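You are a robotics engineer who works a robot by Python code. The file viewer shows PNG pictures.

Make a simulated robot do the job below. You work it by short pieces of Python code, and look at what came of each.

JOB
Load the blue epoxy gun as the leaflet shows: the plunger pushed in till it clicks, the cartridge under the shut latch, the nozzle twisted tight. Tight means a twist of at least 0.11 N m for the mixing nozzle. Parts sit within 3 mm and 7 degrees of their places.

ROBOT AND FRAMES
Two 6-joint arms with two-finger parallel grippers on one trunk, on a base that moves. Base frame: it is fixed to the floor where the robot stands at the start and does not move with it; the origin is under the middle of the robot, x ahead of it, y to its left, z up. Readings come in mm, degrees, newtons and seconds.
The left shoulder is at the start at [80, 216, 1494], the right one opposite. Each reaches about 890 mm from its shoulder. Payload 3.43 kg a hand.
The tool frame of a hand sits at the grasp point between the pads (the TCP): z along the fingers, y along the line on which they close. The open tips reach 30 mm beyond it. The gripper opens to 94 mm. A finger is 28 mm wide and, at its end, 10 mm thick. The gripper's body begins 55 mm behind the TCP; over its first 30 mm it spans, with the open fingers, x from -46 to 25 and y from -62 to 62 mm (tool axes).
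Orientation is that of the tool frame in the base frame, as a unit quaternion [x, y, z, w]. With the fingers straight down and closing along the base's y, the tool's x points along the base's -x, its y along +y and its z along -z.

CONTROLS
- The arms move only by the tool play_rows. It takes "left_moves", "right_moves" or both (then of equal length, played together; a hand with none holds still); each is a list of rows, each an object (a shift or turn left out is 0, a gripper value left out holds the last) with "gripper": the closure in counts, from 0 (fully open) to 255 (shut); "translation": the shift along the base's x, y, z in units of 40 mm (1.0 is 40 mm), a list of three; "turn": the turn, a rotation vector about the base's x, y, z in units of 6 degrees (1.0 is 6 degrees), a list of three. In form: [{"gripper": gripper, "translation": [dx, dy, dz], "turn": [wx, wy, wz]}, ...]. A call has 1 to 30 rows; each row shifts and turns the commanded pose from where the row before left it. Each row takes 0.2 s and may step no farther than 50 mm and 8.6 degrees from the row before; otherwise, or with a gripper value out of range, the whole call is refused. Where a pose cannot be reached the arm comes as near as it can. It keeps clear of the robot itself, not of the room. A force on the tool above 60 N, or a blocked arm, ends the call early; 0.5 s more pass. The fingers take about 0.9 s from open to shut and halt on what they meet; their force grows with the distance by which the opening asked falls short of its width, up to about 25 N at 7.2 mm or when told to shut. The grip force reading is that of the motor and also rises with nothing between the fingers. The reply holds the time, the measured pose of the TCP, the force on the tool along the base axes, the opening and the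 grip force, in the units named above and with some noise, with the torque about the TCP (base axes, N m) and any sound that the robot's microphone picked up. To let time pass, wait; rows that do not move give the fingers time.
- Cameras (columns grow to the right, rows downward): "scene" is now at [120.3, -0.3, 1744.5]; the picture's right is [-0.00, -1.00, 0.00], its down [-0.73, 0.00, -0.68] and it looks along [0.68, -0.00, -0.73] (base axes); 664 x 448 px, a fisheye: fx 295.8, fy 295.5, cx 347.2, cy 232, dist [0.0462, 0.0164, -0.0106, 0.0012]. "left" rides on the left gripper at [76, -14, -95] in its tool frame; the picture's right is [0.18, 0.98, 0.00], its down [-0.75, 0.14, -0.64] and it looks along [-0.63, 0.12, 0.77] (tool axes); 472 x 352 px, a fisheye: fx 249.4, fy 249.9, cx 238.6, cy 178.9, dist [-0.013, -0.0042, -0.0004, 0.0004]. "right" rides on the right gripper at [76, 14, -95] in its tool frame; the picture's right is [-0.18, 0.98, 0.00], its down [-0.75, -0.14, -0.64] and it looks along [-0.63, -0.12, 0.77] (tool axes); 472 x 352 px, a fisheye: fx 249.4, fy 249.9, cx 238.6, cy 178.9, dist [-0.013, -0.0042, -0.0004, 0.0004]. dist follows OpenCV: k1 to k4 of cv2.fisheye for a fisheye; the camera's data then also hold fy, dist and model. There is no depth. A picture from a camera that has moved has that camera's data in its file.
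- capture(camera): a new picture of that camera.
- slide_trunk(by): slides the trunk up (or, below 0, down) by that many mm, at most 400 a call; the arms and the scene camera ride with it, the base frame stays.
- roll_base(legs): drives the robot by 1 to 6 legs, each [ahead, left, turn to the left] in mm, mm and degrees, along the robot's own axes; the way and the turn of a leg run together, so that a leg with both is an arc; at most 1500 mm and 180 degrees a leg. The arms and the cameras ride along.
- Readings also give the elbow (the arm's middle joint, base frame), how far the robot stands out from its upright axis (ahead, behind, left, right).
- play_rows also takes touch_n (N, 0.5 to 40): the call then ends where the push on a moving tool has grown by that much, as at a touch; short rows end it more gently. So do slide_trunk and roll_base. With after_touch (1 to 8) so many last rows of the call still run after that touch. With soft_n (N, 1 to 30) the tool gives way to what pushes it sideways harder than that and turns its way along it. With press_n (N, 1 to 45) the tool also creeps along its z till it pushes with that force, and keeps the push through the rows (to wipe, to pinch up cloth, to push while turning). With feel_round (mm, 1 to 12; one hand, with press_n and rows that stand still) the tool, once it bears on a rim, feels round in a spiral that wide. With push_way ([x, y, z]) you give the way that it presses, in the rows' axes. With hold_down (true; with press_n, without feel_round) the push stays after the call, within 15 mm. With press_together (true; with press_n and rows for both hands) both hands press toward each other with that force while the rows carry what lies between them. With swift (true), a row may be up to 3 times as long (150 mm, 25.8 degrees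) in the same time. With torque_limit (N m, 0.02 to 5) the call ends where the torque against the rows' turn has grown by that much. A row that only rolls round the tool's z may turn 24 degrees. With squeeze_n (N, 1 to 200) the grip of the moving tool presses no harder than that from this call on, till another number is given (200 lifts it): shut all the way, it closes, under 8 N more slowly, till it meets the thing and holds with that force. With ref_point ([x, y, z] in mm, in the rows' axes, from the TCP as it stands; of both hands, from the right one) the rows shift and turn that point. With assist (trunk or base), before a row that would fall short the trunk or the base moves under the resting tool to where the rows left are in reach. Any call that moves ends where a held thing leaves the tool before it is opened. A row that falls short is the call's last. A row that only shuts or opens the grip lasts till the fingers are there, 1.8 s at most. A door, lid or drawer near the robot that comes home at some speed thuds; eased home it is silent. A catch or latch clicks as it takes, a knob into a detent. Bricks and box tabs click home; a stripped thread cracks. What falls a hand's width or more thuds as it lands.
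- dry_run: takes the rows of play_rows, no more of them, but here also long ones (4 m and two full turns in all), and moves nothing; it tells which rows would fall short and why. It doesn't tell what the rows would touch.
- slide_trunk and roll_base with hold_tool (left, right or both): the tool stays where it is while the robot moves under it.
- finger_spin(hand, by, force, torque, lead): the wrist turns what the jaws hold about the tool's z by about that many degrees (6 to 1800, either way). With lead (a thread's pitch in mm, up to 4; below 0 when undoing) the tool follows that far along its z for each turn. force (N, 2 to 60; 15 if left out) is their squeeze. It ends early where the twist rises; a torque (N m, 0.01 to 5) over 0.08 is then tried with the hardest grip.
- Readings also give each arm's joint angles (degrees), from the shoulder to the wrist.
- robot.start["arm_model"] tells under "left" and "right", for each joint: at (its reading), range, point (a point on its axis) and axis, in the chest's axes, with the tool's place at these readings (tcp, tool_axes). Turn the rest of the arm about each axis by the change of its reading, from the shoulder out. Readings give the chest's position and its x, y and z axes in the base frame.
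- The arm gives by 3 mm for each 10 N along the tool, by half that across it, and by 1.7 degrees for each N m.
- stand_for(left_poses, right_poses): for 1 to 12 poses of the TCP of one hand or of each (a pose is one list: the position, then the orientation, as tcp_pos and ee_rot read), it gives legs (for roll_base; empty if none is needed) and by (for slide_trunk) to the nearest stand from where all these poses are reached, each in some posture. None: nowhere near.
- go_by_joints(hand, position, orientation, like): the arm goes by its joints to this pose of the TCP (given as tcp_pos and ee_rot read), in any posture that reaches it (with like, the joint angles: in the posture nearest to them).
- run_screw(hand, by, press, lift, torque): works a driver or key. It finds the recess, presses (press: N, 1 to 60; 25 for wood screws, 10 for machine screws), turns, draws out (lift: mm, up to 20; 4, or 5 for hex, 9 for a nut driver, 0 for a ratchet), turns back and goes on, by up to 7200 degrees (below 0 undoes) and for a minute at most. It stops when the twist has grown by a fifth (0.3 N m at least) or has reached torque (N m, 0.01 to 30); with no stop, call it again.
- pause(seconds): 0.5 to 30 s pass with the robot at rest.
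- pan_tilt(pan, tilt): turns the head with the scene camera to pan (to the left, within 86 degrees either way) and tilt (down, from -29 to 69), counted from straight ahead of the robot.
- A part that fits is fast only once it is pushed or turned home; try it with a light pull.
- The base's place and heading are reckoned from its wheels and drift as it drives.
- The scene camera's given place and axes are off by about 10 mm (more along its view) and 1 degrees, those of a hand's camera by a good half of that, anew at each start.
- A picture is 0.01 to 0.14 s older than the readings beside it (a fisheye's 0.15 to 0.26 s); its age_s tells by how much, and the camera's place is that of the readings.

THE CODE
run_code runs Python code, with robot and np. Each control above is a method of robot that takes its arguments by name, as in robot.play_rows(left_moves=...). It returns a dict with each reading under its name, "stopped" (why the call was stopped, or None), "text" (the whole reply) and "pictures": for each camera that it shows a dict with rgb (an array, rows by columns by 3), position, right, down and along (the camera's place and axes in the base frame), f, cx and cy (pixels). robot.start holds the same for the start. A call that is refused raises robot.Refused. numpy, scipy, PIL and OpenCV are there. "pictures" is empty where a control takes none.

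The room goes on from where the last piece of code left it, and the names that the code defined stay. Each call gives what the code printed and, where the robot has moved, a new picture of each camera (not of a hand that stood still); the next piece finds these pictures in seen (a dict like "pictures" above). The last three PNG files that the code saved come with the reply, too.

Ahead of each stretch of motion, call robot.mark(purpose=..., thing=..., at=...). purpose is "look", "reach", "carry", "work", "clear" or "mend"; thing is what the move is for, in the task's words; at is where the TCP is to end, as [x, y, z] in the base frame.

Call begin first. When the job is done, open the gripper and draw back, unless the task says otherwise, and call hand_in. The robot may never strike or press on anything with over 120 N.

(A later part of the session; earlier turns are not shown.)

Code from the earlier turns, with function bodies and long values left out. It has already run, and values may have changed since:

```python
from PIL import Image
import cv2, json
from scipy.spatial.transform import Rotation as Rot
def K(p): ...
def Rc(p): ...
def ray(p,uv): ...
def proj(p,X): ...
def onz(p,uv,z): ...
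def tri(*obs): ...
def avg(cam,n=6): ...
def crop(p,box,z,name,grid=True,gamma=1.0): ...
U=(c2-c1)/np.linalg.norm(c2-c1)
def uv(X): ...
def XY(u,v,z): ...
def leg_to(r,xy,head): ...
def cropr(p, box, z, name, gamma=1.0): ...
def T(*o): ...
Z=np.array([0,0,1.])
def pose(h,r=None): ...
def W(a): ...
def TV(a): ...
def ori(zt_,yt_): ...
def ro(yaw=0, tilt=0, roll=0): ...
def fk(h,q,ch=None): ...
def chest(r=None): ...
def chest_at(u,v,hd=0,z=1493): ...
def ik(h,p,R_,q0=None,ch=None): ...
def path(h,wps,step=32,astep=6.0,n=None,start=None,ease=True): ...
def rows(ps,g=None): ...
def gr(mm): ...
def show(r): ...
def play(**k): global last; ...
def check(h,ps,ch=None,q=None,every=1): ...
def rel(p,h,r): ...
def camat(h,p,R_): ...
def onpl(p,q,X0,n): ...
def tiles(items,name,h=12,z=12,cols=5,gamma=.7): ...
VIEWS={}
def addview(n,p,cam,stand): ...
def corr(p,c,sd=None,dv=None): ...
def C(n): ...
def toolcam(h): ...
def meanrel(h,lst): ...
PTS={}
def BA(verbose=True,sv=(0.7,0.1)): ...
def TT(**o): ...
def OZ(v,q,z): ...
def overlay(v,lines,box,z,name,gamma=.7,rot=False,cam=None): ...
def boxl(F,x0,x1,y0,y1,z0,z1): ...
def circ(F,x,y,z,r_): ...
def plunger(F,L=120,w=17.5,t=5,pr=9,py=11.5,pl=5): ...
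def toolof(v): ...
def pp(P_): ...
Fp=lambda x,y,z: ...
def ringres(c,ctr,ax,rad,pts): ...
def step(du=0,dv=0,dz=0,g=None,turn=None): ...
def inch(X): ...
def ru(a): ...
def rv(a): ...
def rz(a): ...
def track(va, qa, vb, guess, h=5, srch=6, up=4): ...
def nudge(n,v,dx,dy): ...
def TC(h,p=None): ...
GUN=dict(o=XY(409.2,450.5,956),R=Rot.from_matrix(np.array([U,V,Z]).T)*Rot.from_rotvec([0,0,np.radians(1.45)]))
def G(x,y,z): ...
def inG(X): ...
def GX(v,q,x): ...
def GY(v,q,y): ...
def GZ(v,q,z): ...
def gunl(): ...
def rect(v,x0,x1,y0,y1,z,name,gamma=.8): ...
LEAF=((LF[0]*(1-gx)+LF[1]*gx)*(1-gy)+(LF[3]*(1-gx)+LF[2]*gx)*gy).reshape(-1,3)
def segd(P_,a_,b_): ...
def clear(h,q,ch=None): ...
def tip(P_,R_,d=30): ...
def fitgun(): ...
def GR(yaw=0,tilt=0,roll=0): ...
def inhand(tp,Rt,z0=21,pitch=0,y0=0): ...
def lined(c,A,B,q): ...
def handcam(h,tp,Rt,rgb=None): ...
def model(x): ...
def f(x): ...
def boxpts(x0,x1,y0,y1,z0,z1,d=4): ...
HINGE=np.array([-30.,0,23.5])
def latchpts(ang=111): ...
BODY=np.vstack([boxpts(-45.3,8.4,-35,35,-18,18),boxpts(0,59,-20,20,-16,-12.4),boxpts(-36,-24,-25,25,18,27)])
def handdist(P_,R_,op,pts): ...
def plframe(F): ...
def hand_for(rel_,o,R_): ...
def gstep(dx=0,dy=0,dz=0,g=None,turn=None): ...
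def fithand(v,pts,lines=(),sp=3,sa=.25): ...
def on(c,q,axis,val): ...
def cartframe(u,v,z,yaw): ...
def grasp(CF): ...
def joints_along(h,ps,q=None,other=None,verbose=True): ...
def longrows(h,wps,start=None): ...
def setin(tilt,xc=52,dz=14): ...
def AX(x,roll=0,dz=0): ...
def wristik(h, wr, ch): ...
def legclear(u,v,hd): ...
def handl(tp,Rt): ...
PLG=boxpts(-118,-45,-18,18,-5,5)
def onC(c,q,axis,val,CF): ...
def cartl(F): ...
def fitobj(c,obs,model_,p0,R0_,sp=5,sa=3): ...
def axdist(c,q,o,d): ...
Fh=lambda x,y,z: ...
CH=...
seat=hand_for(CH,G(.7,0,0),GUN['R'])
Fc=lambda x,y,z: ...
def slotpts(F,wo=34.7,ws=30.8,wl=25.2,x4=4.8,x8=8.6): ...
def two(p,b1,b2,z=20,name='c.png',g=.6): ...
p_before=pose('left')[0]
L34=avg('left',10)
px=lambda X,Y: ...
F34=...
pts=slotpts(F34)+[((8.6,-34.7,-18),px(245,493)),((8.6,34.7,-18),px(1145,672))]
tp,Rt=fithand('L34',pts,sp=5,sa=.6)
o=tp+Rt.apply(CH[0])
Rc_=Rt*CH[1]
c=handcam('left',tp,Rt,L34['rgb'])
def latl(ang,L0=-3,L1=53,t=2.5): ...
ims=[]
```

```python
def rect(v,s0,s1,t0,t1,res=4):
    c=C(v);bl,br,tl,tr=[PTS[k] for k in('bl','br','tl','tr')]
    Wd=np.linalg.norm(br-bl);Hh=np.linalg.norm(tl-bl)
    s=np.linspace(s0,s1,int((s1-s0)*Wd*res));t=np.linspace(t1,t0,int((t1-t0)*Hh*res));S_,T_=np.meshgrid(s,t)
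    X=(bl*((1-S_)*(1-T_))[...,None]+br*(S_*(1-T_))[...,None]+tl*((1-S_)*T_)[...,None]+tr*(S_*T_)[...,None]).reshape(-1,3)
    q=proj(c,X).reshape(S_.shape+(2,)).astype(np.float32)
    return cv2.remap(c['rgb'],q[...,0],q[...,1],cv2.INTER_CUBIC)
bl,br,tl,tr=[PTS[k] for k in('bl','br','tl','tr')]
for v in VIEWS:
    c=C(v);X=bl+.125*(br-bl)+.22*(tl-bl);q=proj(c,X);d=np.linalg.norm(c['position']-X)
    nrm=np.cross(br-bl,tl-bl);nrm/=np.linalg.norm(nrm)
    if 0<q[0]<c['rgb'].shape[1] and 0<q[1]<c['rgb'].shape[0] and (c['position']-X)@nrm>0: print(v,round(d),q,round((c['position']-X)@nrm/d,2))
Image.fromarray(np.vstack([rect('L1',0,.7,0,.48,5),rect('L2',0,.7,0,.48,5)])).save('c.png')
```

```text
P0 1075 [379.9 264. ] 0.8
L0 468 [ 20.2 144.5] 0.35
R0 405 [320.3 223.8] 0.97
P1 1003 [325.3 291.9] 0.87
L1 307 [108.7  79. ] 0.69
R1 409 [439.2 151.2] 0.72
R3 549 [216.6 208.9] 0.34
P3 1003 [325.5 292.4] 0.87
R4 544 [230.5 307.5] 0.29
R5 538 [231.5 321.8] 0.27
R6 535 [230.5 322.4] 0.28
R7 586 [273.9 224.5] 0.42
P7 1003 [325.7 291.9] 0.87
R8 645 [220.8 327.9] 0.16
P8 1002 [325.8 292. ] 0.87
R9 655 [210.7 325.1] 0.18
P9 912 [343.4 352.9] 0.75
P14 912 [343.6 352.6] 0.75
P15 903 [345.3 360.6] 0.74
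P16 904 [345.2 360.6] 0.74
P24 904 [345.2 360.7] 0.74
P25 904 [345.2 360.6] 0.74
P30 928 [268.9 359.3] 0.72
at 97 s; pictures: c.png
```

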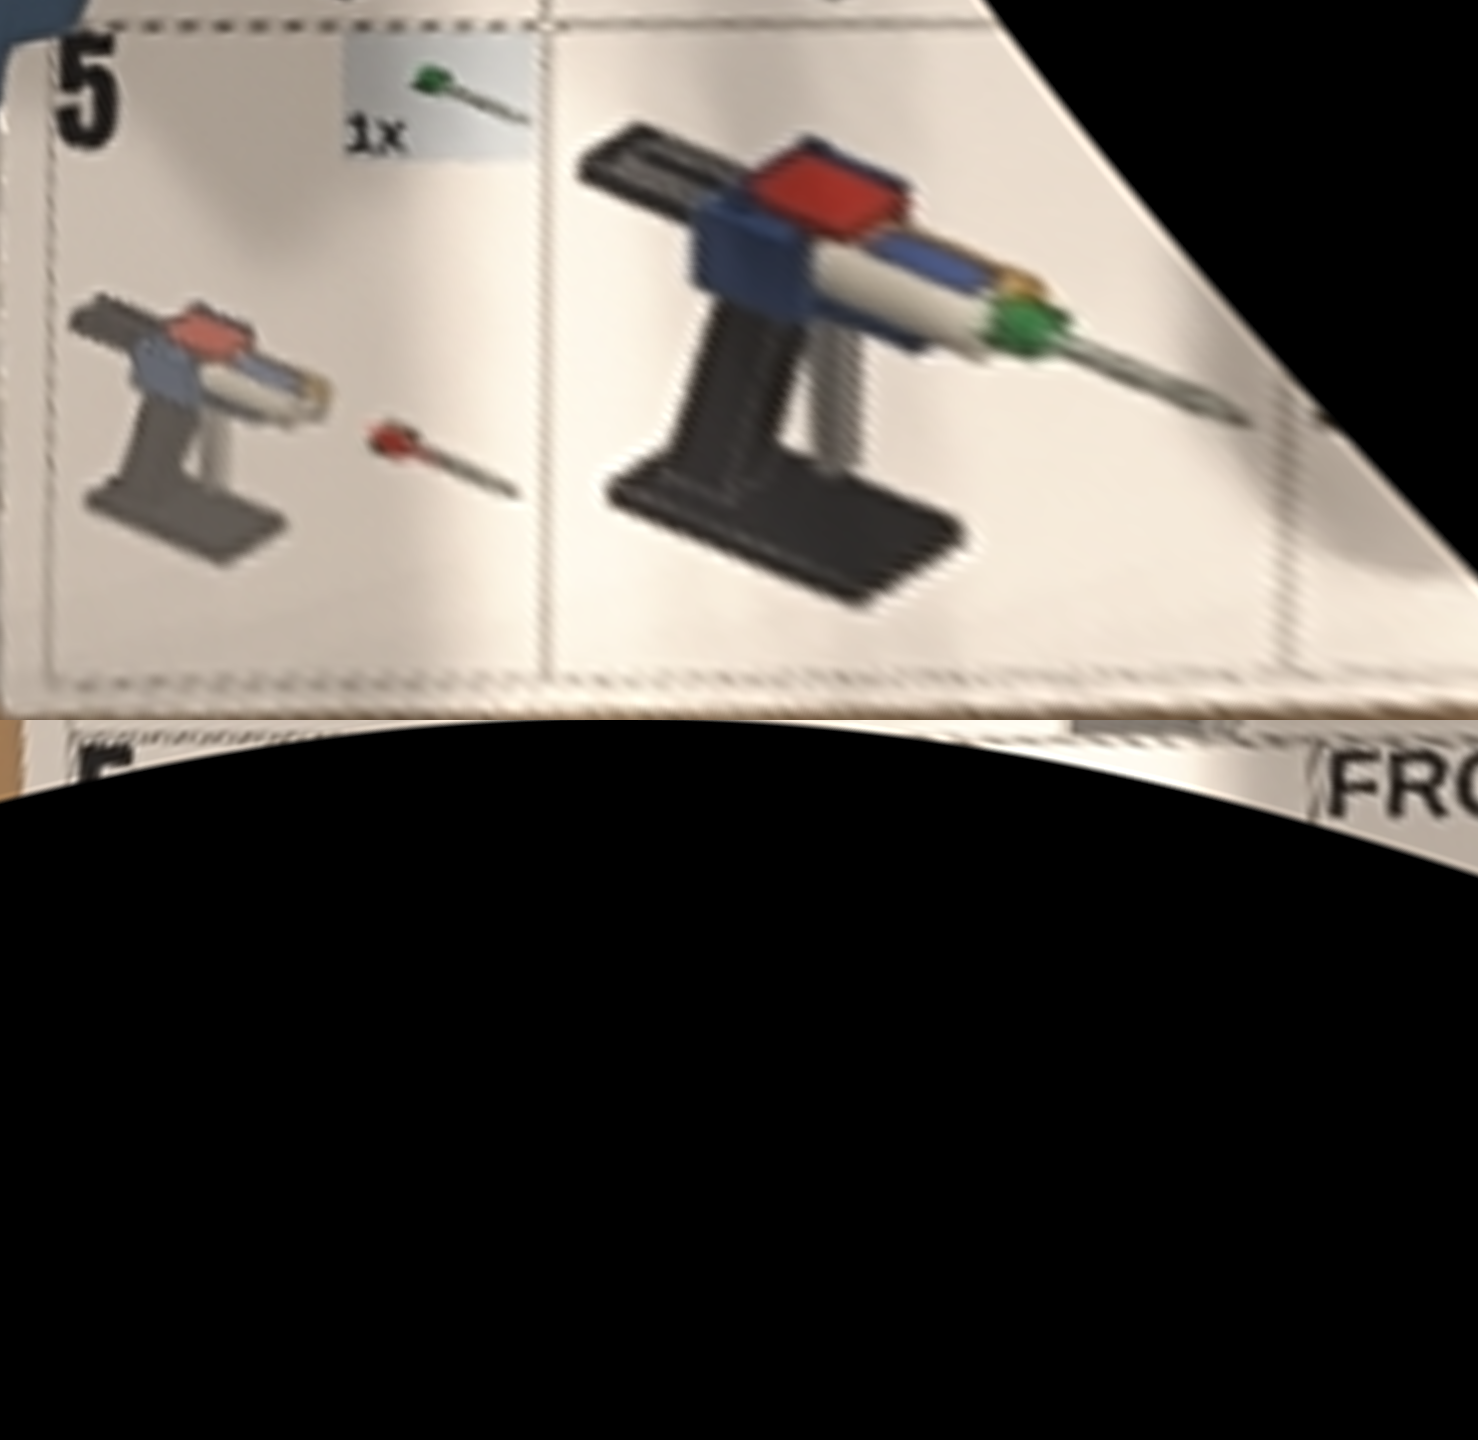

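```python
ch=None
print(LEAF.shape, uv(LEAF.min(0)))
def axR(Rg,roll):
    # tool z along -x of gun; roll=0: camera up
    M=np.array([[0,0,1],[0,1,0],[-1,0,0]]).T.astype(float)
    return Rg*Rot.from_matrix(M)*Rot.from_rotvec([0,0,np.radians(roll)])
for du in(60,90,120,150,180):
  for yaw in(0,-6):
    Rg=Rot.from_rotvec(Z*np.radians(yaw))*GUN['R'];og=GUN['o']+U*du
    out=[]
    for back in(0,45):
        P_=og+Rg.apply([90+81+back,0,0]);q,e=ik('right',P_,axR(Rg,0),[0,40,0,50,90,-90,0])
        out.append((q.round().tolist(),round(e,1),clear('right',q),[clear('right',q+np.array([0,0,0,0,0,0,a]))[1] for a in(-90,-45,45,90)]))
    print(du,yaw,out)
    for t in(0,20):
        P_=og+Rg.apply([-20,0,5]);R_=Rot.from_rotvec(Z*np.radians(yaw))*GR(-90,t);q,e=ik('left',P_,R_);print('   L',t,q.round(),round(e,1),clear('left',q))
```

```text
(1333, 3) [707.2   1.9 825.8]
60 0 [([-1.0, 42.0, 0.0, 13.0, 89.0, -80.0, 55.0], np.float64(52.7), (58, 42), [15, 14, 37, 37]), ([4.0, 43.0, 0.0, 12.0, 86.0, -83.0, 55.0], np.float64(53.8), (93, 49), [16, 15, 44, 44])]
   L 0 [ -3.  36.   0.  57.   0. -93. -86.] 0.0 (72, 68)
   L 20 [  4.  36.   0.  55.  20. -91. -93.] 0.0 (66, 68)
60 -6 [([-1.0, 40.0, 0.0, 12.0, 93.0, -79.0, 53.0], np.float64(32.6), (56, 37), [13, 11, 32, 33]), ([4.0, 40.0, 0.0, 13.0, 90.0, -83.0, 53.0], np.float64(31.2), (93, 37), [10, 10, 38, 39])]
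   L 0 [ -3.  36.   0.  56.   0. -92. -92.] 0.0 (73, 65)
   L 20 [  4.  38.   0.  51.  20. -92. -99.] 0.0 (70, 70)
90 0 [([2.0, 43.0, 0.0, 13.0, 87.0, -82.0, 55.0], np.float64(52.9), (82, 46), [14, 13, 42, 42]), ([7.0, 43.0, 0.0, 13.0, 84.0, -85.0, 55.0], np.float64(55.3), (116, 52), [19, 18, 47, 47])]
   L 0 [ -6.  36.   0.  56.   0. -92. -83.] 0.0 (73, 67)
   L 20 [  1.  35.   0.  55.  20. -91. -90.] 0.0 (65, 67)
90 -6 [([2.0, 40.0, 0.0, 13.0, 91.0, -81.0, 53.0], np.float64(32.7), (81, 37), [12, 10, 37, 38]), ([7.0, 40.0, 0.0, 13.0, 88.0, -85.0, 53.0], np.float64(32.7), (117, 41), [14, 13, 42, 43])]
   L 0 [ -6.  37.   0.  55.   0. -92. -89.] 0.0 (74, 64)
   L 20 [  1.  38.   0.  51.  20. -91. -96.] 0.0 (69, 69)
120 0 [([5.0, 43.0, 0.0, 13.0, 85.0, -84.0, 55.0], np.float64(53.9), (105, 50), [17, 16, 46, 46]), ([10.0, 43.0, 0.0, 12.0, 82.0, -88.0, 55.0], np.float64(57.5), (139, 55), [22, 21, 50, 50])]
   L 0 [ -9.  37.   0.  55.   0. -92. -80.] 0.0 (75, 66)
   L 20 [ -2.  35.   0.  55.  20. -90. -87.] 0.0 (65, 66)
120 -6 [([6.0, 41.0, 0.0, 13.0, 89.0, -84.0, 53.0], np.float64(33.7), (105, 40), [14, 12, 42, 42]), ([11.0, 41.0, 0.0, 13.0, 86.0, -88.0, 53.0], np.float64(35.0), (140, 44), [18, 17, 46, 46])]
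   L 0 [ -9.  38.   0.  54.   0. -91. -86.] 0.0 (76, 63)
   L 20 [ -2.  38.   0.  51.  20. -90. -93.] 0.0 (69, 68)
150 0 [([9.0, 43.0, 0.0, 13.0, 83.0, -87.0, 55.0], np.float64(55.7), (128, 53), [20, 19, 49, 49]), ([13.0, 43.0, 0.0, 13.0, 80.0, -89.0, 55.0], np.float64(60.7), (161, 59), [40, 39, 54, 54])]
   L 0 [-12.  38.   0.  52.   0. -91. -77.] 0.0 (77, 65)
   L 20 [ -5.  36.   0.  55.  20. -88. -84.] 0.0 (66, 65)
150 -6 [([9.0, 41.0, 0.0, 12.0, 87.0, -86.0, 53.0], np.float64(35.5), (128, 44), [17, 16, 45, 46]), ([14.0, 41.0, 0.0, 13.0, 84.0, -89.0, 53.0], np.float64(38.2), (163, 54), [37, 37, 50, 51])]
   L 0 [-12.  39.   0.  51.   0. -90. -83.] 0.0 (78, 62)
   L 20 [ -5.  38.   0.  51.  20. -89. -90.] 0.0 (70, 67)
180 0 [([12.0, 43.0, 0.0, 13.0, 81.0, -89.0, 55.0], np.float64(58.5), (150, 56), [29, 28, 51, 51]), ([16.0, 44.0, 0.0, 12.0, 79.0, -91.0, 55.0], np.float64(64.7), (183, 71), [63, 62, 67, 66])]
   L 0 [-15.  40.   0.  49.   0. -89. -74.] 0.0 (81, 64)
   L 20 [ -8.  37.   0.  53.  20. -87. -81.] 0.0 (67, 64)
180 -6 [([12.0, 41.0, 0.0, 12.0, 85.0, -88.0, 53.0], np.float64(38.3), (151, 51), [26, 25, 49, 49]), ([17.0, 41.0, 0.0, 12.0, 82.0, -91.0, 53.0], np.float64(42.2), (186, 67), [62, 62, 64, 65])]
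   L 0 [-15.  41.   0.  48.   0. -89. -80.] 0.0 (82, 61)
   L 20 [ -8.  39.   0.  49.  20. -87. -88.] 0.0 (72, 66)
at 97 s; pictures: none, as the robot has not moved
```

```python
HEEL=np.array([-88,0,-134.])
def gunpose(th,du=0,dv=0,dz=0,yaw=0):
    Rg=Rot.from_rotvec(Z*np.radians(yaw))*GUN['R']*Rot.from_rotvec([0,-np.radians(th),0]);return G(*HEEL)+W([du,dv,dz])-Rg.apply(HEEL),Rg
LATCH0=latchpts(0)
for th in(25,30,35,40):
  for du in(0,50):
    og,Rg=gunpose(th,du)
    out=[]
    for back in(0,45):
        P_=og+Rg.apply([90+81+back,0,0]);q,e=ik('right',P_,axR(Rg,0),[0,40,0,50,90,-90,0])
        out.append((q.round().tolist(),round(float(e),1),clear('right',q),min(clear('right',q+np.array([0,0,0,0,0,0,a]))[1] for a in range(-180,180,20))))
    print(th,du,out)
    for t in(-15,0):
        P_=og+Rg.apply([-20,0,5]);R_=Rg*GUN['R'].inv()*GR(-90,t);q,e=ik('left',P_,R_);print('   L',t,q.round(),round(e,1),clear('left',q))
for t in(-20,-15,-10,0):
    P_=G(-20,0,5);R_=GR(-90,t);q,e=ik('left',P_,R_);print('grip',t,q.round(),e.round(1),clear('left',q),handdist(P_,R_,70,LATCH0))
```

```text
25 0 [([-16.0, 45.0, 0.0, 35.0, 67.0, -72.0, 87.0], 0.0, (75, 67), 28), ([-12.0, 41.0, 0.0, 47.0, 65.0, -79.0, 92.0], 0.0, (77, 67), 29)]
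   L -15 [  13.   38.    0.   55.   10.  -95. -101.] 0.0 (94, 71)
   L 0 [  18.   42.    0.   45.   24.  -94. -107.] 0.0 (116, 77)
25 50 [([-12.0, 41.0, 0.0, 43.0, 66.0, -78.0, 89.0], 0.0, (67, 66), 27), ([-7.0, 38.0, 0.0, 51.0, 65.0, -84.0, 92.0], 0.0, (73, 65), 27)]
   L -15 [  8.  36.   0.  58.  10. -96. -96.] 0.0 (81, 69)
   L 0 [  13.   38.    0.   52.   25.  -95. -101.] 0.0 (87, 70)
30 0 [([-19.0, 45.0, 0.0, 40.0, 60.0, -72.0, 95.0], 0.0, (94, 68), 29), ([-15.0, 41.0, 0.0, 51.0, 59.0, -79.0, 100.0], 0.0, (98, 68), 37)]
   L -15 [  16.   40.    0.   51.   15.  -94. -104.] 0.0 (107, 76)
   L 0 [  21.   46.    0.   36.   28.  -93. -111.] 0.0 (134, 86)
30 50 [([-14.0, 41.0, 0.0, 48.0, 59.0, -78.0, 96.0], 0.0, (85, 66), 27), ([-11.0, 39.0, 0.0, 56.0, 59.0, -84.0, 99.0], 0.0, (93, 66), 36)]
   L -15 [ 11.  37.   0.  56.  15. -96. -99.] 0.0 (85, 69)
   L 0 [  16.   41.    0.   46.   29.  -94. -105.] 0.0 (100, 70)
35 0 [([-22.0, 47.0, 0.0, 42.0, 53.0, -72.0, 101.0], 0.0, (114, 69), 36), ([-19.0, 43.0, 0.0, 53.0, 53.0, -80.0, 106.0], 0.0, (119, 69), 45)]
   L -15 [  19.   43.    0.   44.   19.  -93. -108.] 0.0 (124, 86)
   L 0 [  23.   54.    0.   17.   32.  -87. -118.] 0.0 (164, 98)
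35 50 [([-17.0, 42.0, 0.0, 51.0, 53.0, -79.0, 102.0], 0.0, (103, 67), 34), ([-14.0, 40.0, 0.0, 59.0, 53.0, -85.0, 105.0], 0.0, (113, 68), 44)]
   L -15 [  14.   39.    0.   52.   20.  -95. -102.] 0.0 (94, 70)
   L 0 [  19.   44.    0.   38.   33.  -93. -109.] 0.0 (116, 74)
40 0 [([-25.0, 50.0, 0.0, 40.0, 47.0, -72.0, 106.0], 0.0, (135, 69), 43), ([-22.0, 46.0, 0.0, 53.0, 47.0, -81.0, 110.0], 0.0, (140, 73), 58)]
   L -15 [  22.   47.    0.   35.   23.  -91. -112.] 0.0 (143, 99)
   L 0 [  26.   56.    0.   12.   36.  -86. -122.] 10.8 (178, 101)
40 50 [([-20.0, 45.0, 0.0, 51.0, 47.0, -79.0, 107.0], 0.0, (122, 67), 42), ([-17.0, 43.0, 0.0, 60.0, 48.0, -86.0, 110.0], 0.0, (131, 71), 57)]
   L -15 [  17.   41.    0.   46.   24.  -94. -106.] 0.0 (108, 74)
   L 0 [  21.   51.    0.   22.   37.  -89. -116.] 0.0 (140, 83)
grip -20 [ -4.  36.   0.  54. -20. -92. -85.] 0.0 (67, 69) {'f': np.float64(14.0), 'b': np.float64(20.6), 'c': np.float64(58.0)}
grip -15 [ -2.  36.   0.  55. -15. -92. -87.] 0.0 (69, 70) {'f': np.float64(14.0), 'b': np.float64(23.6), 'c': np.float64(57.9)}
grip -10 [ -1.  36.   0.  56. -10. -92. -89.] 0.0 (71, 70) {'f': np.float64(14.0), 'b': np.float64(26.9), 'c': np.float64(57.2)}
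grip 0 [  3.  36.   0.  57.   0. -93. -92.] 0.0 (72, 70) {'f': np.float64(14.0), 'b': np.float64(34.0), 'c': np.float64(55.3)}
at 97 s; pictures: none, as the robot has not moved
```

```python
CART=boxpts(3,104,-24.5,24.5,-12,12,3)
WP=[(G(60,0,42),GR(-90,-28)),(G(36,0,96),GR(-90,-19)),(G(-30,0,122),GR(-90,-7)),(G(-68,0,115),GR(-90,-1)),(G(-78,0,92),GR(-90,0))]
ps=path('left',WP,step=26)
gs=[72 if i<3 else max(0,72-(i-2)*16) for i in range(len(ps)-1)]
q=None
for i,(p,R_) in enumerate(ps):
    q,e=ik('left',p,R_,q);op=72 if i<6 else 0
    print(i,inG(p),q.round(),round(e,1),clear('left',q),[min(handdist(p,R_,op,X).values()) for X in(latchpts(111),BODY,CART,PLG)])
print(gr(72),gs)
```

```text
0 [57.5 -0.1 -3.2] [-15.  44.   0.  35. -28. -89. -71.] 0.0 (70, 71) [np.float64(65.5), np.float64(14.8), np.float64(10.3), np.float64(79.5)]
1 [58.8 -0.   6.3] [-15.  43.   0.  39. -28. -91. -72.] 0.0 (73, 70) [np.float64(69.8), np.float64(15.7), np.float64(10.4), np.float64(79.3)]
2 [59.9 -0.  25. ] [-15.  42.   0.  46. -27. -95. -75.] 0.0 (81, 69) [np.float64(64.0), np.float64(16.4), np.float64(10.4), np.float64(80.2)]
3 [59.6 -0.  47.6] [-14.  40.   0.  53. -26. -99. -77.] 0.0 (92, 69) [np.float64(62.5), np.float64(26.8), np.float64(11.8), np.float64(83.6)]
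4 [52.4 -0.  71.6] [ -12.   39.    0.   60.  -24. -104.  -81.] 0.0 (105, 69) [np.float64(62.7), np.float64(37.0), np.float64(28.9), np.float64(87.1)]
5 [39.9  0.  91.8] [ -10.   38.    0.   66.  -21. -107.  -84.] 0.0 (116, 69) [np.float64(59.2), np.float64(50.1), np.float64(48.2), np.float64(90.1)]
6 [ 24.5   0.  104.6] [  -7.   38.    0.   69.  -17. -109.  -87.] 0.0 (122, 71) [np.float64(48.2), np.float64(57.7), np.float64(59.9), np.float64(88.6)]
7 [  2.4   0.  115.3] [  -4.   38.    0.   72.  -13. -111.  -90.] 0.0 (126, 73) [np.float64(32.7), np.float64(61.9), np.float64(71.0), np.float64(88.3)]
8 [-21.8  -0.  121.5] [   0.   38.    0.   74.   -9. -112.  -92.] 0.0 (129, 73) [np.float64(21.0), np.float64(63.8), np.float64(79.3), np.float64(88.6)]
9 [-46.1  -0.  120.8] [   4.   38.    0.   74.   -5. -111.  -95.] 0.0 (130, 74) [np.float64(16.8), np.float64(62.8), np.float64(86.4), np.float64(85.3)]
10 [-67.7  -0.  115.1] [   8.   38.    0.   72.   -1. -110.  -97.] 0.0 (129, 74) [np.float64(13.1), np.float64(60.7), np.float64(92.7), np.float64(79.9)]
11 [-75.9   0.  101.6] [   9.   38.    0.   70.   -0. -108.  -98.] 0.0 (123, 75) [np.float64(10.7), np.float64(51.6), np.float64(88.2), np.float64(66.5)]
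12 [-78.   0.  92.] [   9.   38.    0.   69.    0. -107.  -98.] 0.0 (119, 72) [np.float64(12.7), np.float64(44.8), np.float64(83.6), np.float64(57.0)]
60 [72, 72, 72, 56, 40, 24, 8, 0, 0, 0, 0, 0]
at 97 s; pictures: none, as the robot has not moved
```

```python
WP=[(G(60,0,42),GR(-90,-28)),(G(36,0,98),GR(-90,-19)),(G(-30,0,125),GR(-90,-7)),(G(-71,0,118),GR(-90,-1)),(G(-80,0,92),GR(-90,0))]
ps=path('left',WP,step=26)
gs=[gr(72) if i<4 else gr(max(0,72-(i-3)*18)) for i in range(len(ps)-1)]
robot.mark(purpose='clear',thing='cartridge',at=G(60,0,42).tolist())
r=robot.play_rows(left_moves=[{'gripper':gr(72)}]);print(r['left_opening'],r['stopped'])
robot.mark(purpose='reach',thing='latch',at=G(-80,0,92).tolist())
play(left_moves=rows(ps,gs))
L35=avg('left',6);addview('L35',L35,'left',4)
overlay('L35',gunl()+latl(111,-2,51,2)+cartl(G),(140,40,360,260),5,'o.png')
```

```text
72.0 None
t 100.8 stopped None
left [ 329.8  450.  1046.2] z [-0.003, -0.002, -1.0] y [-0.03, 1.0, -0.002] F [-0.3 -0.2  0.4] T [-0.022, -0.0, -0.01] open 0.0 grip 18.2 q [9.0, 37.8, 0.0, 68.7, -0.3, -106.6, -97.6]
right [ 788.7  450.6 1007.6] z [-0.425, -0.001, -0.905] y [0.002, -1.0, 0.0] F [-0.7 -0.5 -0.1] T [0.027, -0.036, 0.01] open 0.0 grip 19.9 q [2.7, 35.1, 0.0, 63.0, 25.4, -98.4, -88.7]
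  >> left joints allow a turn about the tool's z of: [70.0, -270.0]
at 101 s; pictures: scene, left, o.png
```

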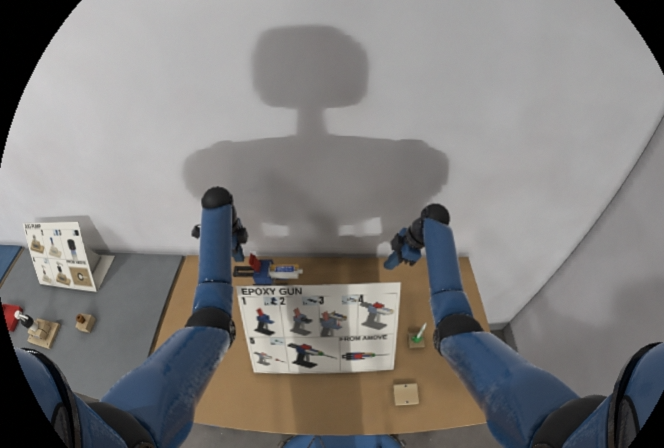

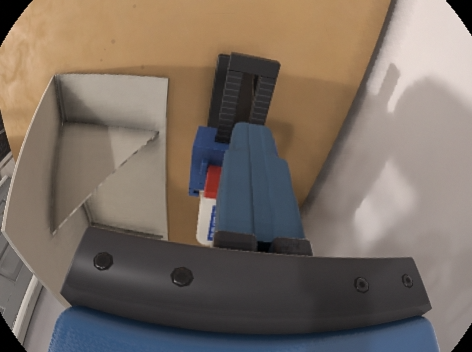

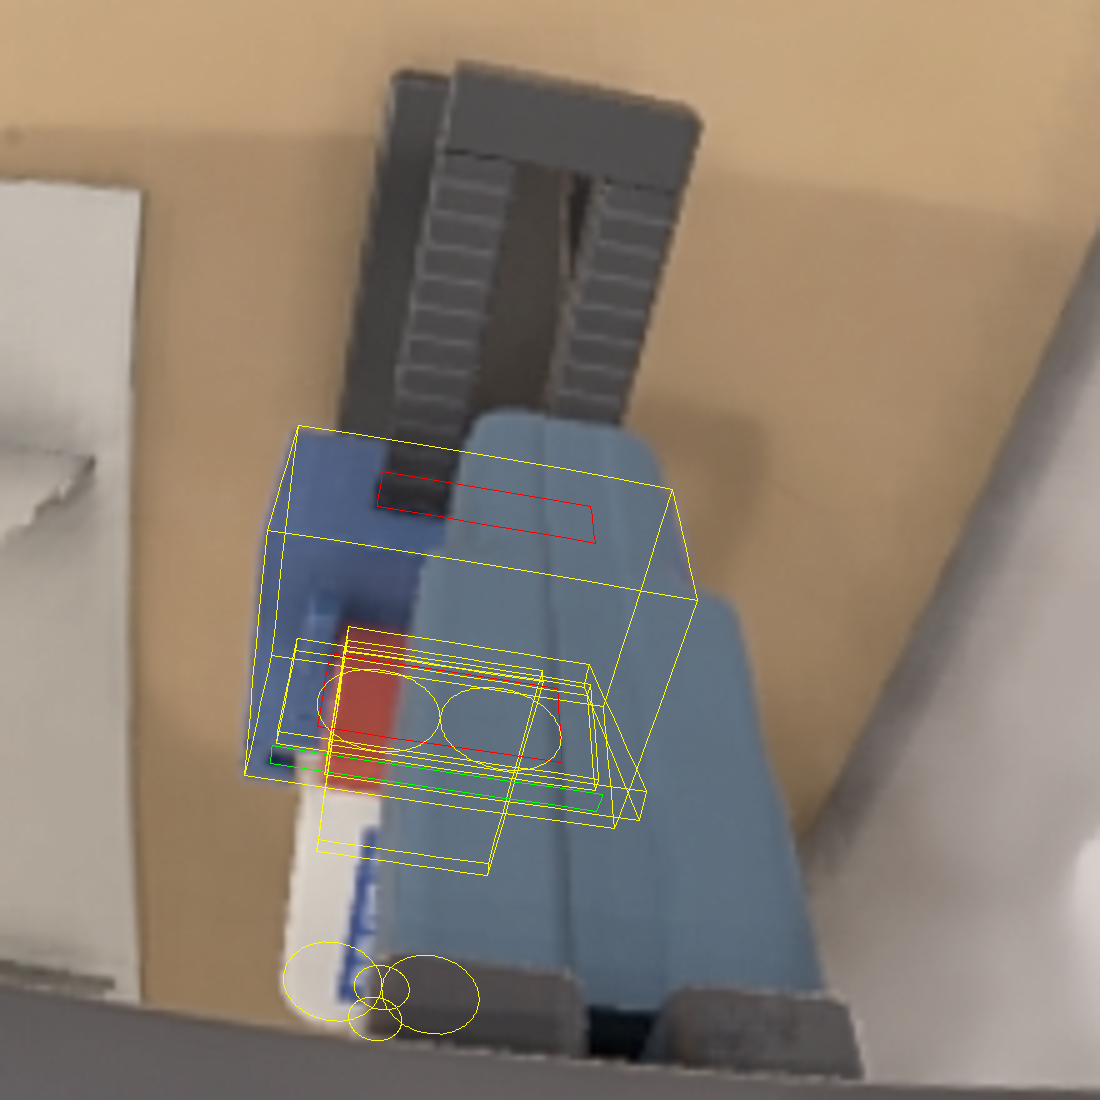

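```python
def cpt(phi,r=40):
    a=np.radians(phi);c_=HINGE+r*np.array([np.cos(a),0,np.sin(a)])+2*np.array([-np.sin(a),0,np.cos(a)]);return c_+[-13,0,30]
p0=inG(pose('left')[0]);print(p0)
tg=[np.array([-70,0,92.]),np.array([-60,0,92.5]),np.array([-52,0,93.])]+[cpt(a) for a in(90,80,70,60,50,40)]
prev=np.array([-80,0,91.5]);RW=[]
for t_ in tg: RW.append(gstep(*(t_-prev)));prev=t_
robot.mark(purpose='work',thing='latch',at=G(*cpt(0)).tolist())
play(left_moves=RW,touch_n=3)
print(inG(pose('left')[0]),prev)
L36=avg('left',6);addview('L36',L36,'left',4)
overlay('L36',gunl()+latl(40,-2,51,2),(140,0,360,220),5,'o.png')
```

```text
[-80.2   0.7  91. ]
t 104.1 stopped None
left [ 397.4  450.5 1035.1] z [-0.003, -0.002, -1.0] y [-0.03, 1.0, -0.002] F [0.6 0.5 0. ] T [0.018, -0.009, -0.01] open 0.0 grip 18.5 q [2.1, 36.3, 0.0, 69.5, -0.3, -105.9, -90.8]
right [ 788.8  450.8 1007.5] z [-0.425, -0.001, -0.905] y [0.002, -1.0, 0.0] F [ 0.1  0.  -0.1] T [0.023, -0.022, 0.0] open 0.0 grip 19.7 q [2.7, 35.1, 0.0, 63.0, 25.4, -98.4, -88.7]
  >> left joints allow a turn about the tool's z of: [80.0, -260.0]
[-12.6  -0.4  79.9] [-13.6   0.   80.7]
at 104 s; pictures: scene, left, o.png
```

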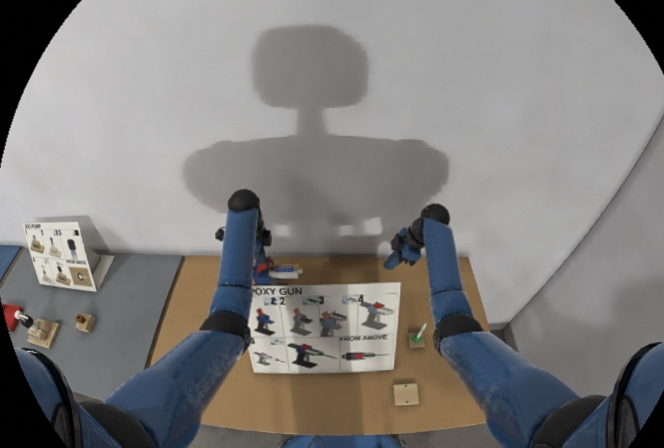

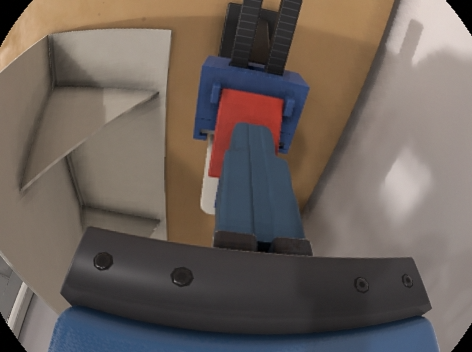

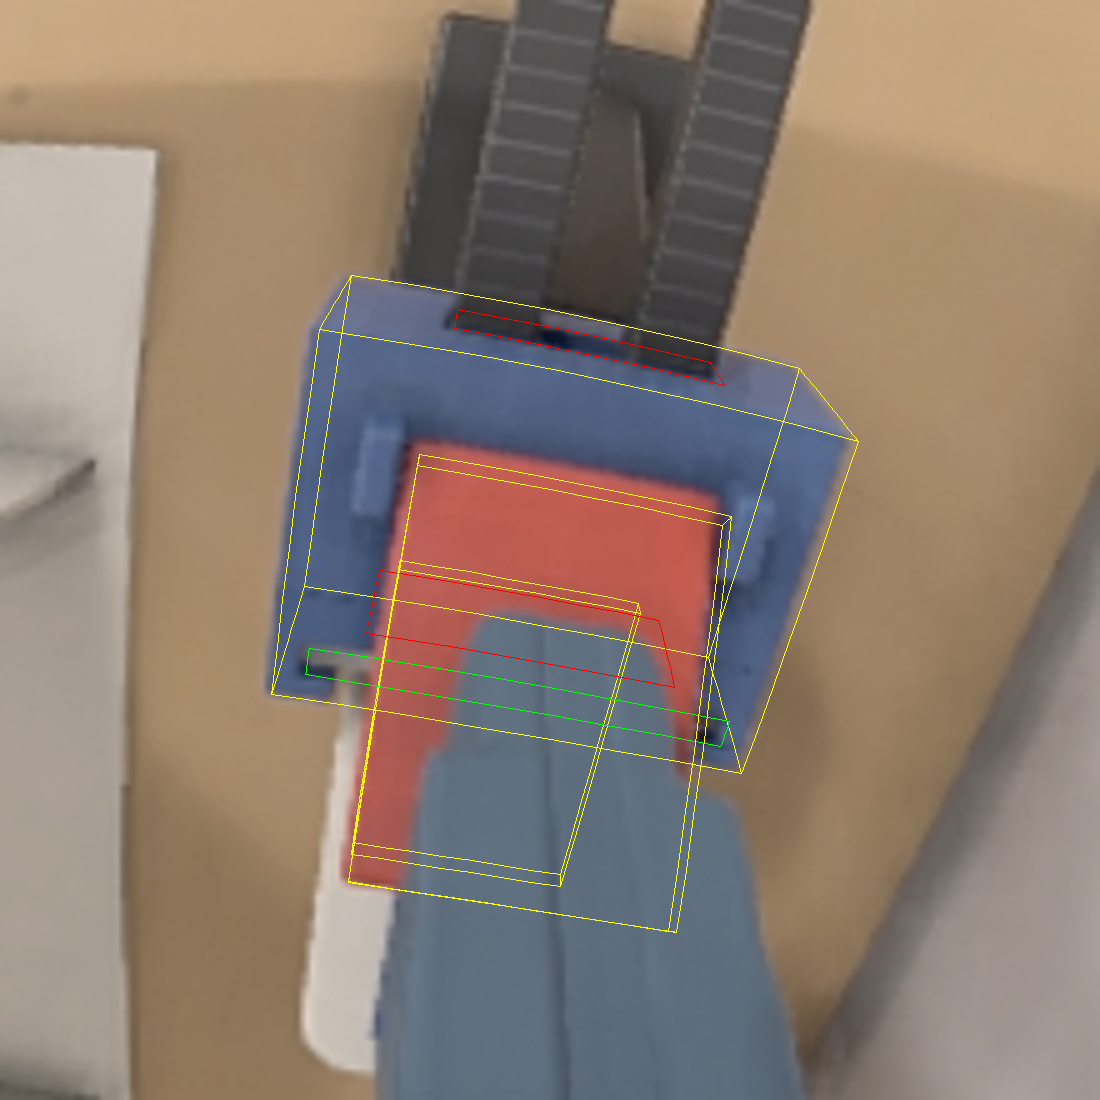

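```python
tg=[cpt(31,41),cpt(22,42),cpt(14,42.5),cpt(8,43)]
e_=tg[-1].copy()
tg+=[e_+[.3,0,-d] for d in(3,5.5,8,10,12,14)]
RW=[]
for t_ in tg: RW.append(gstep(*(t_-prev)));prev=t_
print(np.array(tg))
play(left_moves=RW,touch_n=14)
print(inG(pose('left')[0]))
L37=avg('left',6);addview('L37',L37,'left',4)
overlay('L37',gunl()+latl(0,-2,51,2),(140,0,360,220),5,'o.png')
```

```text
[[-8.9  0.  76.3]
 [-4.8  0.  71.1]
 [-2.2  0.  65.7]
 [-0.7  0.  61.5]
 [-0.4  0.  58.5]
 [-0.4  0.  56. ]
 [-0.4  0.  53.5]
 [-0.4  0.  51.5]
 [-0.4  0.  49.5]
 [-0.4  0.  47.5]]
t 106.7 stopped None
left [ 410.1  450.2 1008.5] z [-0.002, 0.006, -1.0] y [-0.03, 1.0, 0.006] F [ 0.6 -0.8  9.7] T [-0.08, -0.095, 0.04] open 0.0 grip 18.6 q [0.9, 35.6, 0.0, 65.5, -0.1, -100.8, -89.4]
right [ 788.9  449.2 1008.4] z [-0.425, 0.002, -0.905] y [-0.0, -1.0, -0.002] F [ 0.5  0.4 -0.3] T [-0.018, 0.009, 0.0] open 0.0 grip 19.0 q [2.7, 35.1, 0.0, 62.9, 25.4, -98.4, -88.8]
  >> left joints allow a turn about the tool's z of: [80.0, -260.0]
  >> heard: click
[ 0.1 -1.  53.3]
at 107 s; pictures: scene, left, o.png
```

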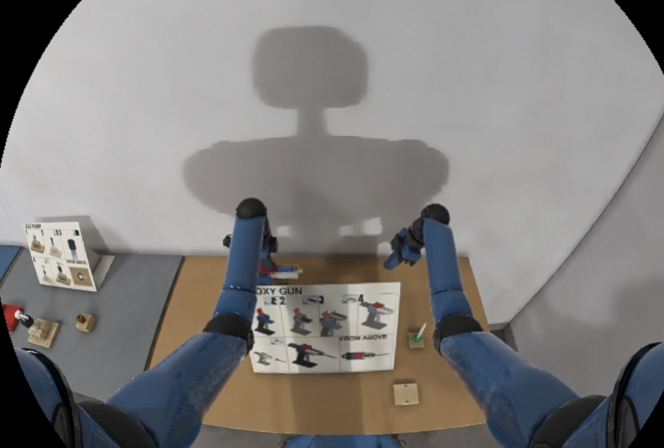

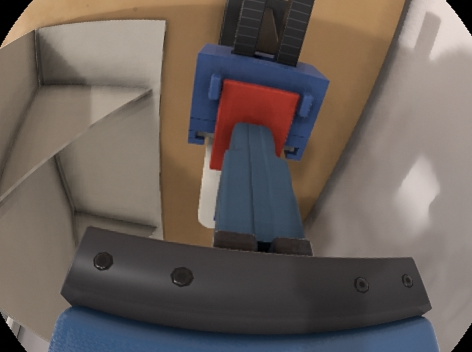

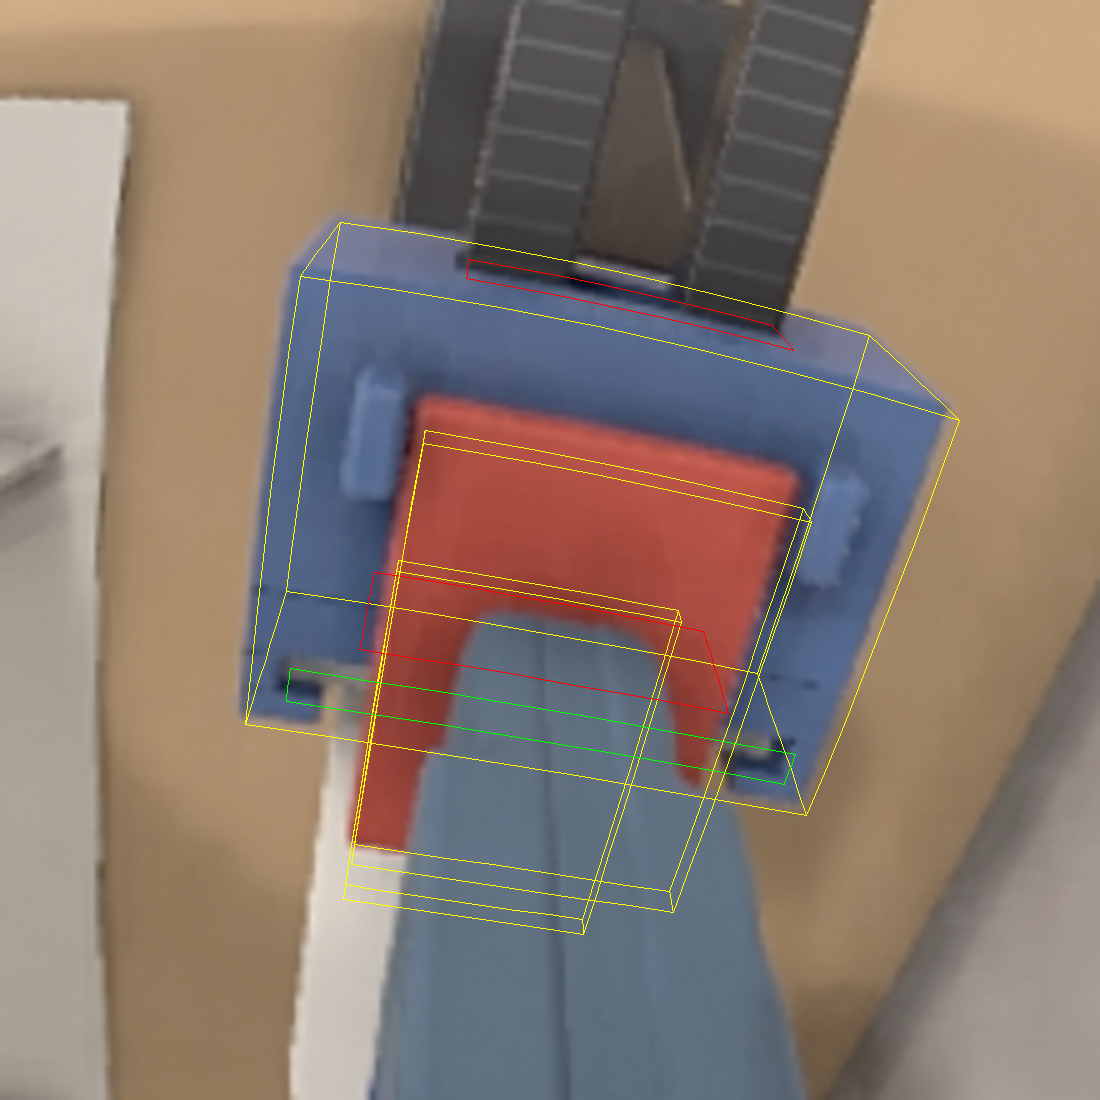

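```python
NT=PTS['ntip'];print(uv(NT))
pr=path('right',[(XY(852,415,1018),ro(90,15)),(XY(876,335,1020),ro(90,4)),(np.r_[NT[:2],1012],ro(90,0))],step=22,n=16)
q=None
for i,(p,R_) in enumerate(pr):
    q,e=ik('right',p,R_,q)
    if i%2==0: print(i,uv(p),q.round(),round(e,1),clear('right',q))
q,e=ik('right',np.r_[NT[:2],915],ro(90,0),q);print(q.round(),e,clear('right',q))
pl0,Rl0=pose('left');st=(pl0-Z*5.3,Rl0)
pa=path('left',[(G(-3,0,66),GR(-90,-1)),(G(-12,0,64),GR(-90,-8))],start=st,n=8)
pb=path('left',[(G(-20,0,5),GR(-90,-10))],start=pa[-1],n=8)
pl=pa+pb[1:]
q=None
for i,(p,R_) in enumerate(pl):
    q,e=ik('left',p,R_,q);print(i,inG(p),q.round(),round(e,1),clear('left',q))
```

```text
[873.1 267.4 960.5]
0 [ 788.9  449.2 1008.4] [  3.  35.   0.  63.  25. -98. -89.] 0.0 (123, 55)
2 [ 809.7  443.2 1011.7] [   4.   34.    0.   66.   23. -101.  -90.] 0.0 (131, 49)
4 [ 838.6  428.2 1016.3] [   6.   32.    0.   72.   19. -104.  -91.] 0.0 (143, 40)
6 [ 856.   408.7 1018.4] [   6.   29.    0.   78.   14. -108.  -91.] 0.0 (148, 37)
8 [ 868.1  380.  1019.4] [   6.   24.    0.   86.   10. -111.  -92.] 0.0 (152, 41)
10 [ 875.3  346.9 1020. ] [   6.   19.    0.   95.    6. -114.  -93.] 0.0 (156, 44)
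12 [ 875.9  315.8 1019.1] [   5.   14.    0.  102.    3. -115.  -93.] 3.6 (160, 42)
14 [ 874.8  284.7 1015. ] [   4.    8.    0.  108.    1. -115.  -93.] 6.5 (165, 39)
16 [ 873.1  267.4 1012. ] [   3.    6.    0.  111.   -0. -115.  -93.] 6.9 (167, 36)
[   3.    3.    0.   97.   -0. -100.  -93.] 1.8529841788924838e-12 (111, 33)
0 [ 0.1 -1.  48. ] [   1.   36.    0.   64.   -0. -100.  -89.] 0.0 (96, 68)
1 [-0.4 -0.8 52.8] [   1.   36.    0.   65.   -0. -101.  -89.] 0.0 (99, 69)
2 [-1.6 -0.3 61.6] [   1.   36.    0.   66.   -1. -102.  -90.] 0.0 (104, 69)
3 [-3.2  0.  66. ] [   1.   36.    0.   66.   -1. -103.  -90.] 0.0 (106, 70)
4 [-5.1  0.  66. ] [   0.   36.    0.   66.   -3. -103.  -90.] 0.0 (106, 70)
5 [-7.1  0.1 65.7] [  -0.   36.    0.   66.   -5. -103.  -90.] 0.0 (106, 70)
6 [-9.3  0.1 65.2] [  -0.   36.    0.   66.   -6. -103.  -90.] 0.0 (105, 70)
7 [-11.1   0.   64.5] [  -1.   36.    0.   66.   -8. -102.  -90.] 0.0 (105, 70)
8 [-12.  -0.  64.] [  -1.   36.    0.   66.   -8. -102.  -90.] 0.0 (104, 70)
9 [-12.5   0.   60.3] [  -1.   36.    0.   65.   -8. -102.  -90.] 0.0 (102, 70)
10 [-13.5   0.   52.8] [  -1.   36.    0.   64.   -8. -100.  -90.] 0.0 (99, 70)
11 [-14.8   0.   43.4] [ -1.  36.   0.  62.  -9. -99. -89.] 0.0 (93, 70)
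12 [-16.1   0.   34. ] [ -1.  36.   0.  61.  -9. -97. -89.] 0.0 (88, 70)
13 [-17.3   0.   24.7] [ -1.  36.   0.  59.  -9. -95. -89.] 0.0 (83, 70)
14 [-18.6   0.   15.3] [ -1.  36.   0.  57. -10. -94. -89.] 0.0 (78, 70)
15 [-19.6   0.    8.3] [ -1.  36.   0.  56. -10. -92. -89.] 0.0 (74, 70)
16 [-20.   0.   5.] [ -1.  36.   0.  55. -10. -92. -88.] 0.0 (73, 70)
at 107 s; pictures: none, as the robot has not moved
```

```python
lean=lambda a,R_: Rot.from_rotvec(U*np.radians(a))*R_
pr=path('right',[(XY(852,415,1014),lean(1.5,ro(90,15))),(XY(875,335,1010),lean(3.5,ro(90,4))),(XY(873.1,268.5,1003),lean(4,ro(90,0)))],step=22,n=16)
q=None;qq=[]
for i,(p,R_) in enumerate(pr):
    q,e=ik('right',p,R_,q);qq.append((round(q[5],1),clear('right',q)[1]))
print(qq)
if min(a for a,b in qq)>-114.5:
    robot.mark(purpose='reach',thing='epoxy gun (left hand) and mixing nozzle (right hand)',at=G(-20,0,5).tolist())
    play(left_moves=rows(pl,[255]+[0]*15),right_moves=rows(pr,[255]*8+[gr(40)]*8))
    L38=avg('left',6);addview('L38',L38,'left',4);R38=avg('right',8);addview('R38',R38,'right',4)
    overlay('L38',gunl()+latl(0,-5,49,2),(120,20,380,280),4,'o.png')
    crop(R38,(140,40,330,240),5,'r.png',gamma=.7)
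```

```text
[(np.float64(-98.1), 55), (np.float64(-98.8), 53), (np.float64(-100.2), 48), (np.float64(-101.9), 43), (np.float64(-103.4), 40), (np.float64(-104.8), 38), (np.float64(-106.0), 37), (np.float64(-107.2), 38), (np.float64(-108.3), 40), (np.float64(-109.4), 42), (np.float64(-110.1), 43), (np.float64(-110.7), 42), (np.float64(-111.3), 41), (np.float64(-111.6), 39), (np.float64(-111.9), 38), (np.float64(-111.9), 36), (np.float64(-111.9), 36)]
t 110.3 stopped None
left [389.1 453.2 960.3] z [-0.173, -0.011, -0.985] y [-0.022, 1.0, -0.007] F [-0.6 -0.4  0.6] T [-0.009, 0.004, 0.01] open 93.9 grip 0.1 q [-0.5, 36.4, 0.0, 54.9, -9.9, -92.0, -88.8]
right [ 872.9  269.1 1000.6] z [-0.005, 0.068, -0.998] y [0.001, -0.998, -0.068] F [-0.  -0.1 -0.7] T [-0.014, 0.018, -0.04] open 40.1 grip 0.0 q [3.7, 3.8, 0.0, 112.0, 0.6, -111.9, -93.2]
  >> left joints allow a turn about the tool's z of: [80.0, -260.0]
  >> right joints allow a turn about the tool's z of: [260.0, -70.0]
at 110 s; pictures: scene, right, left, o.png, r.png
```

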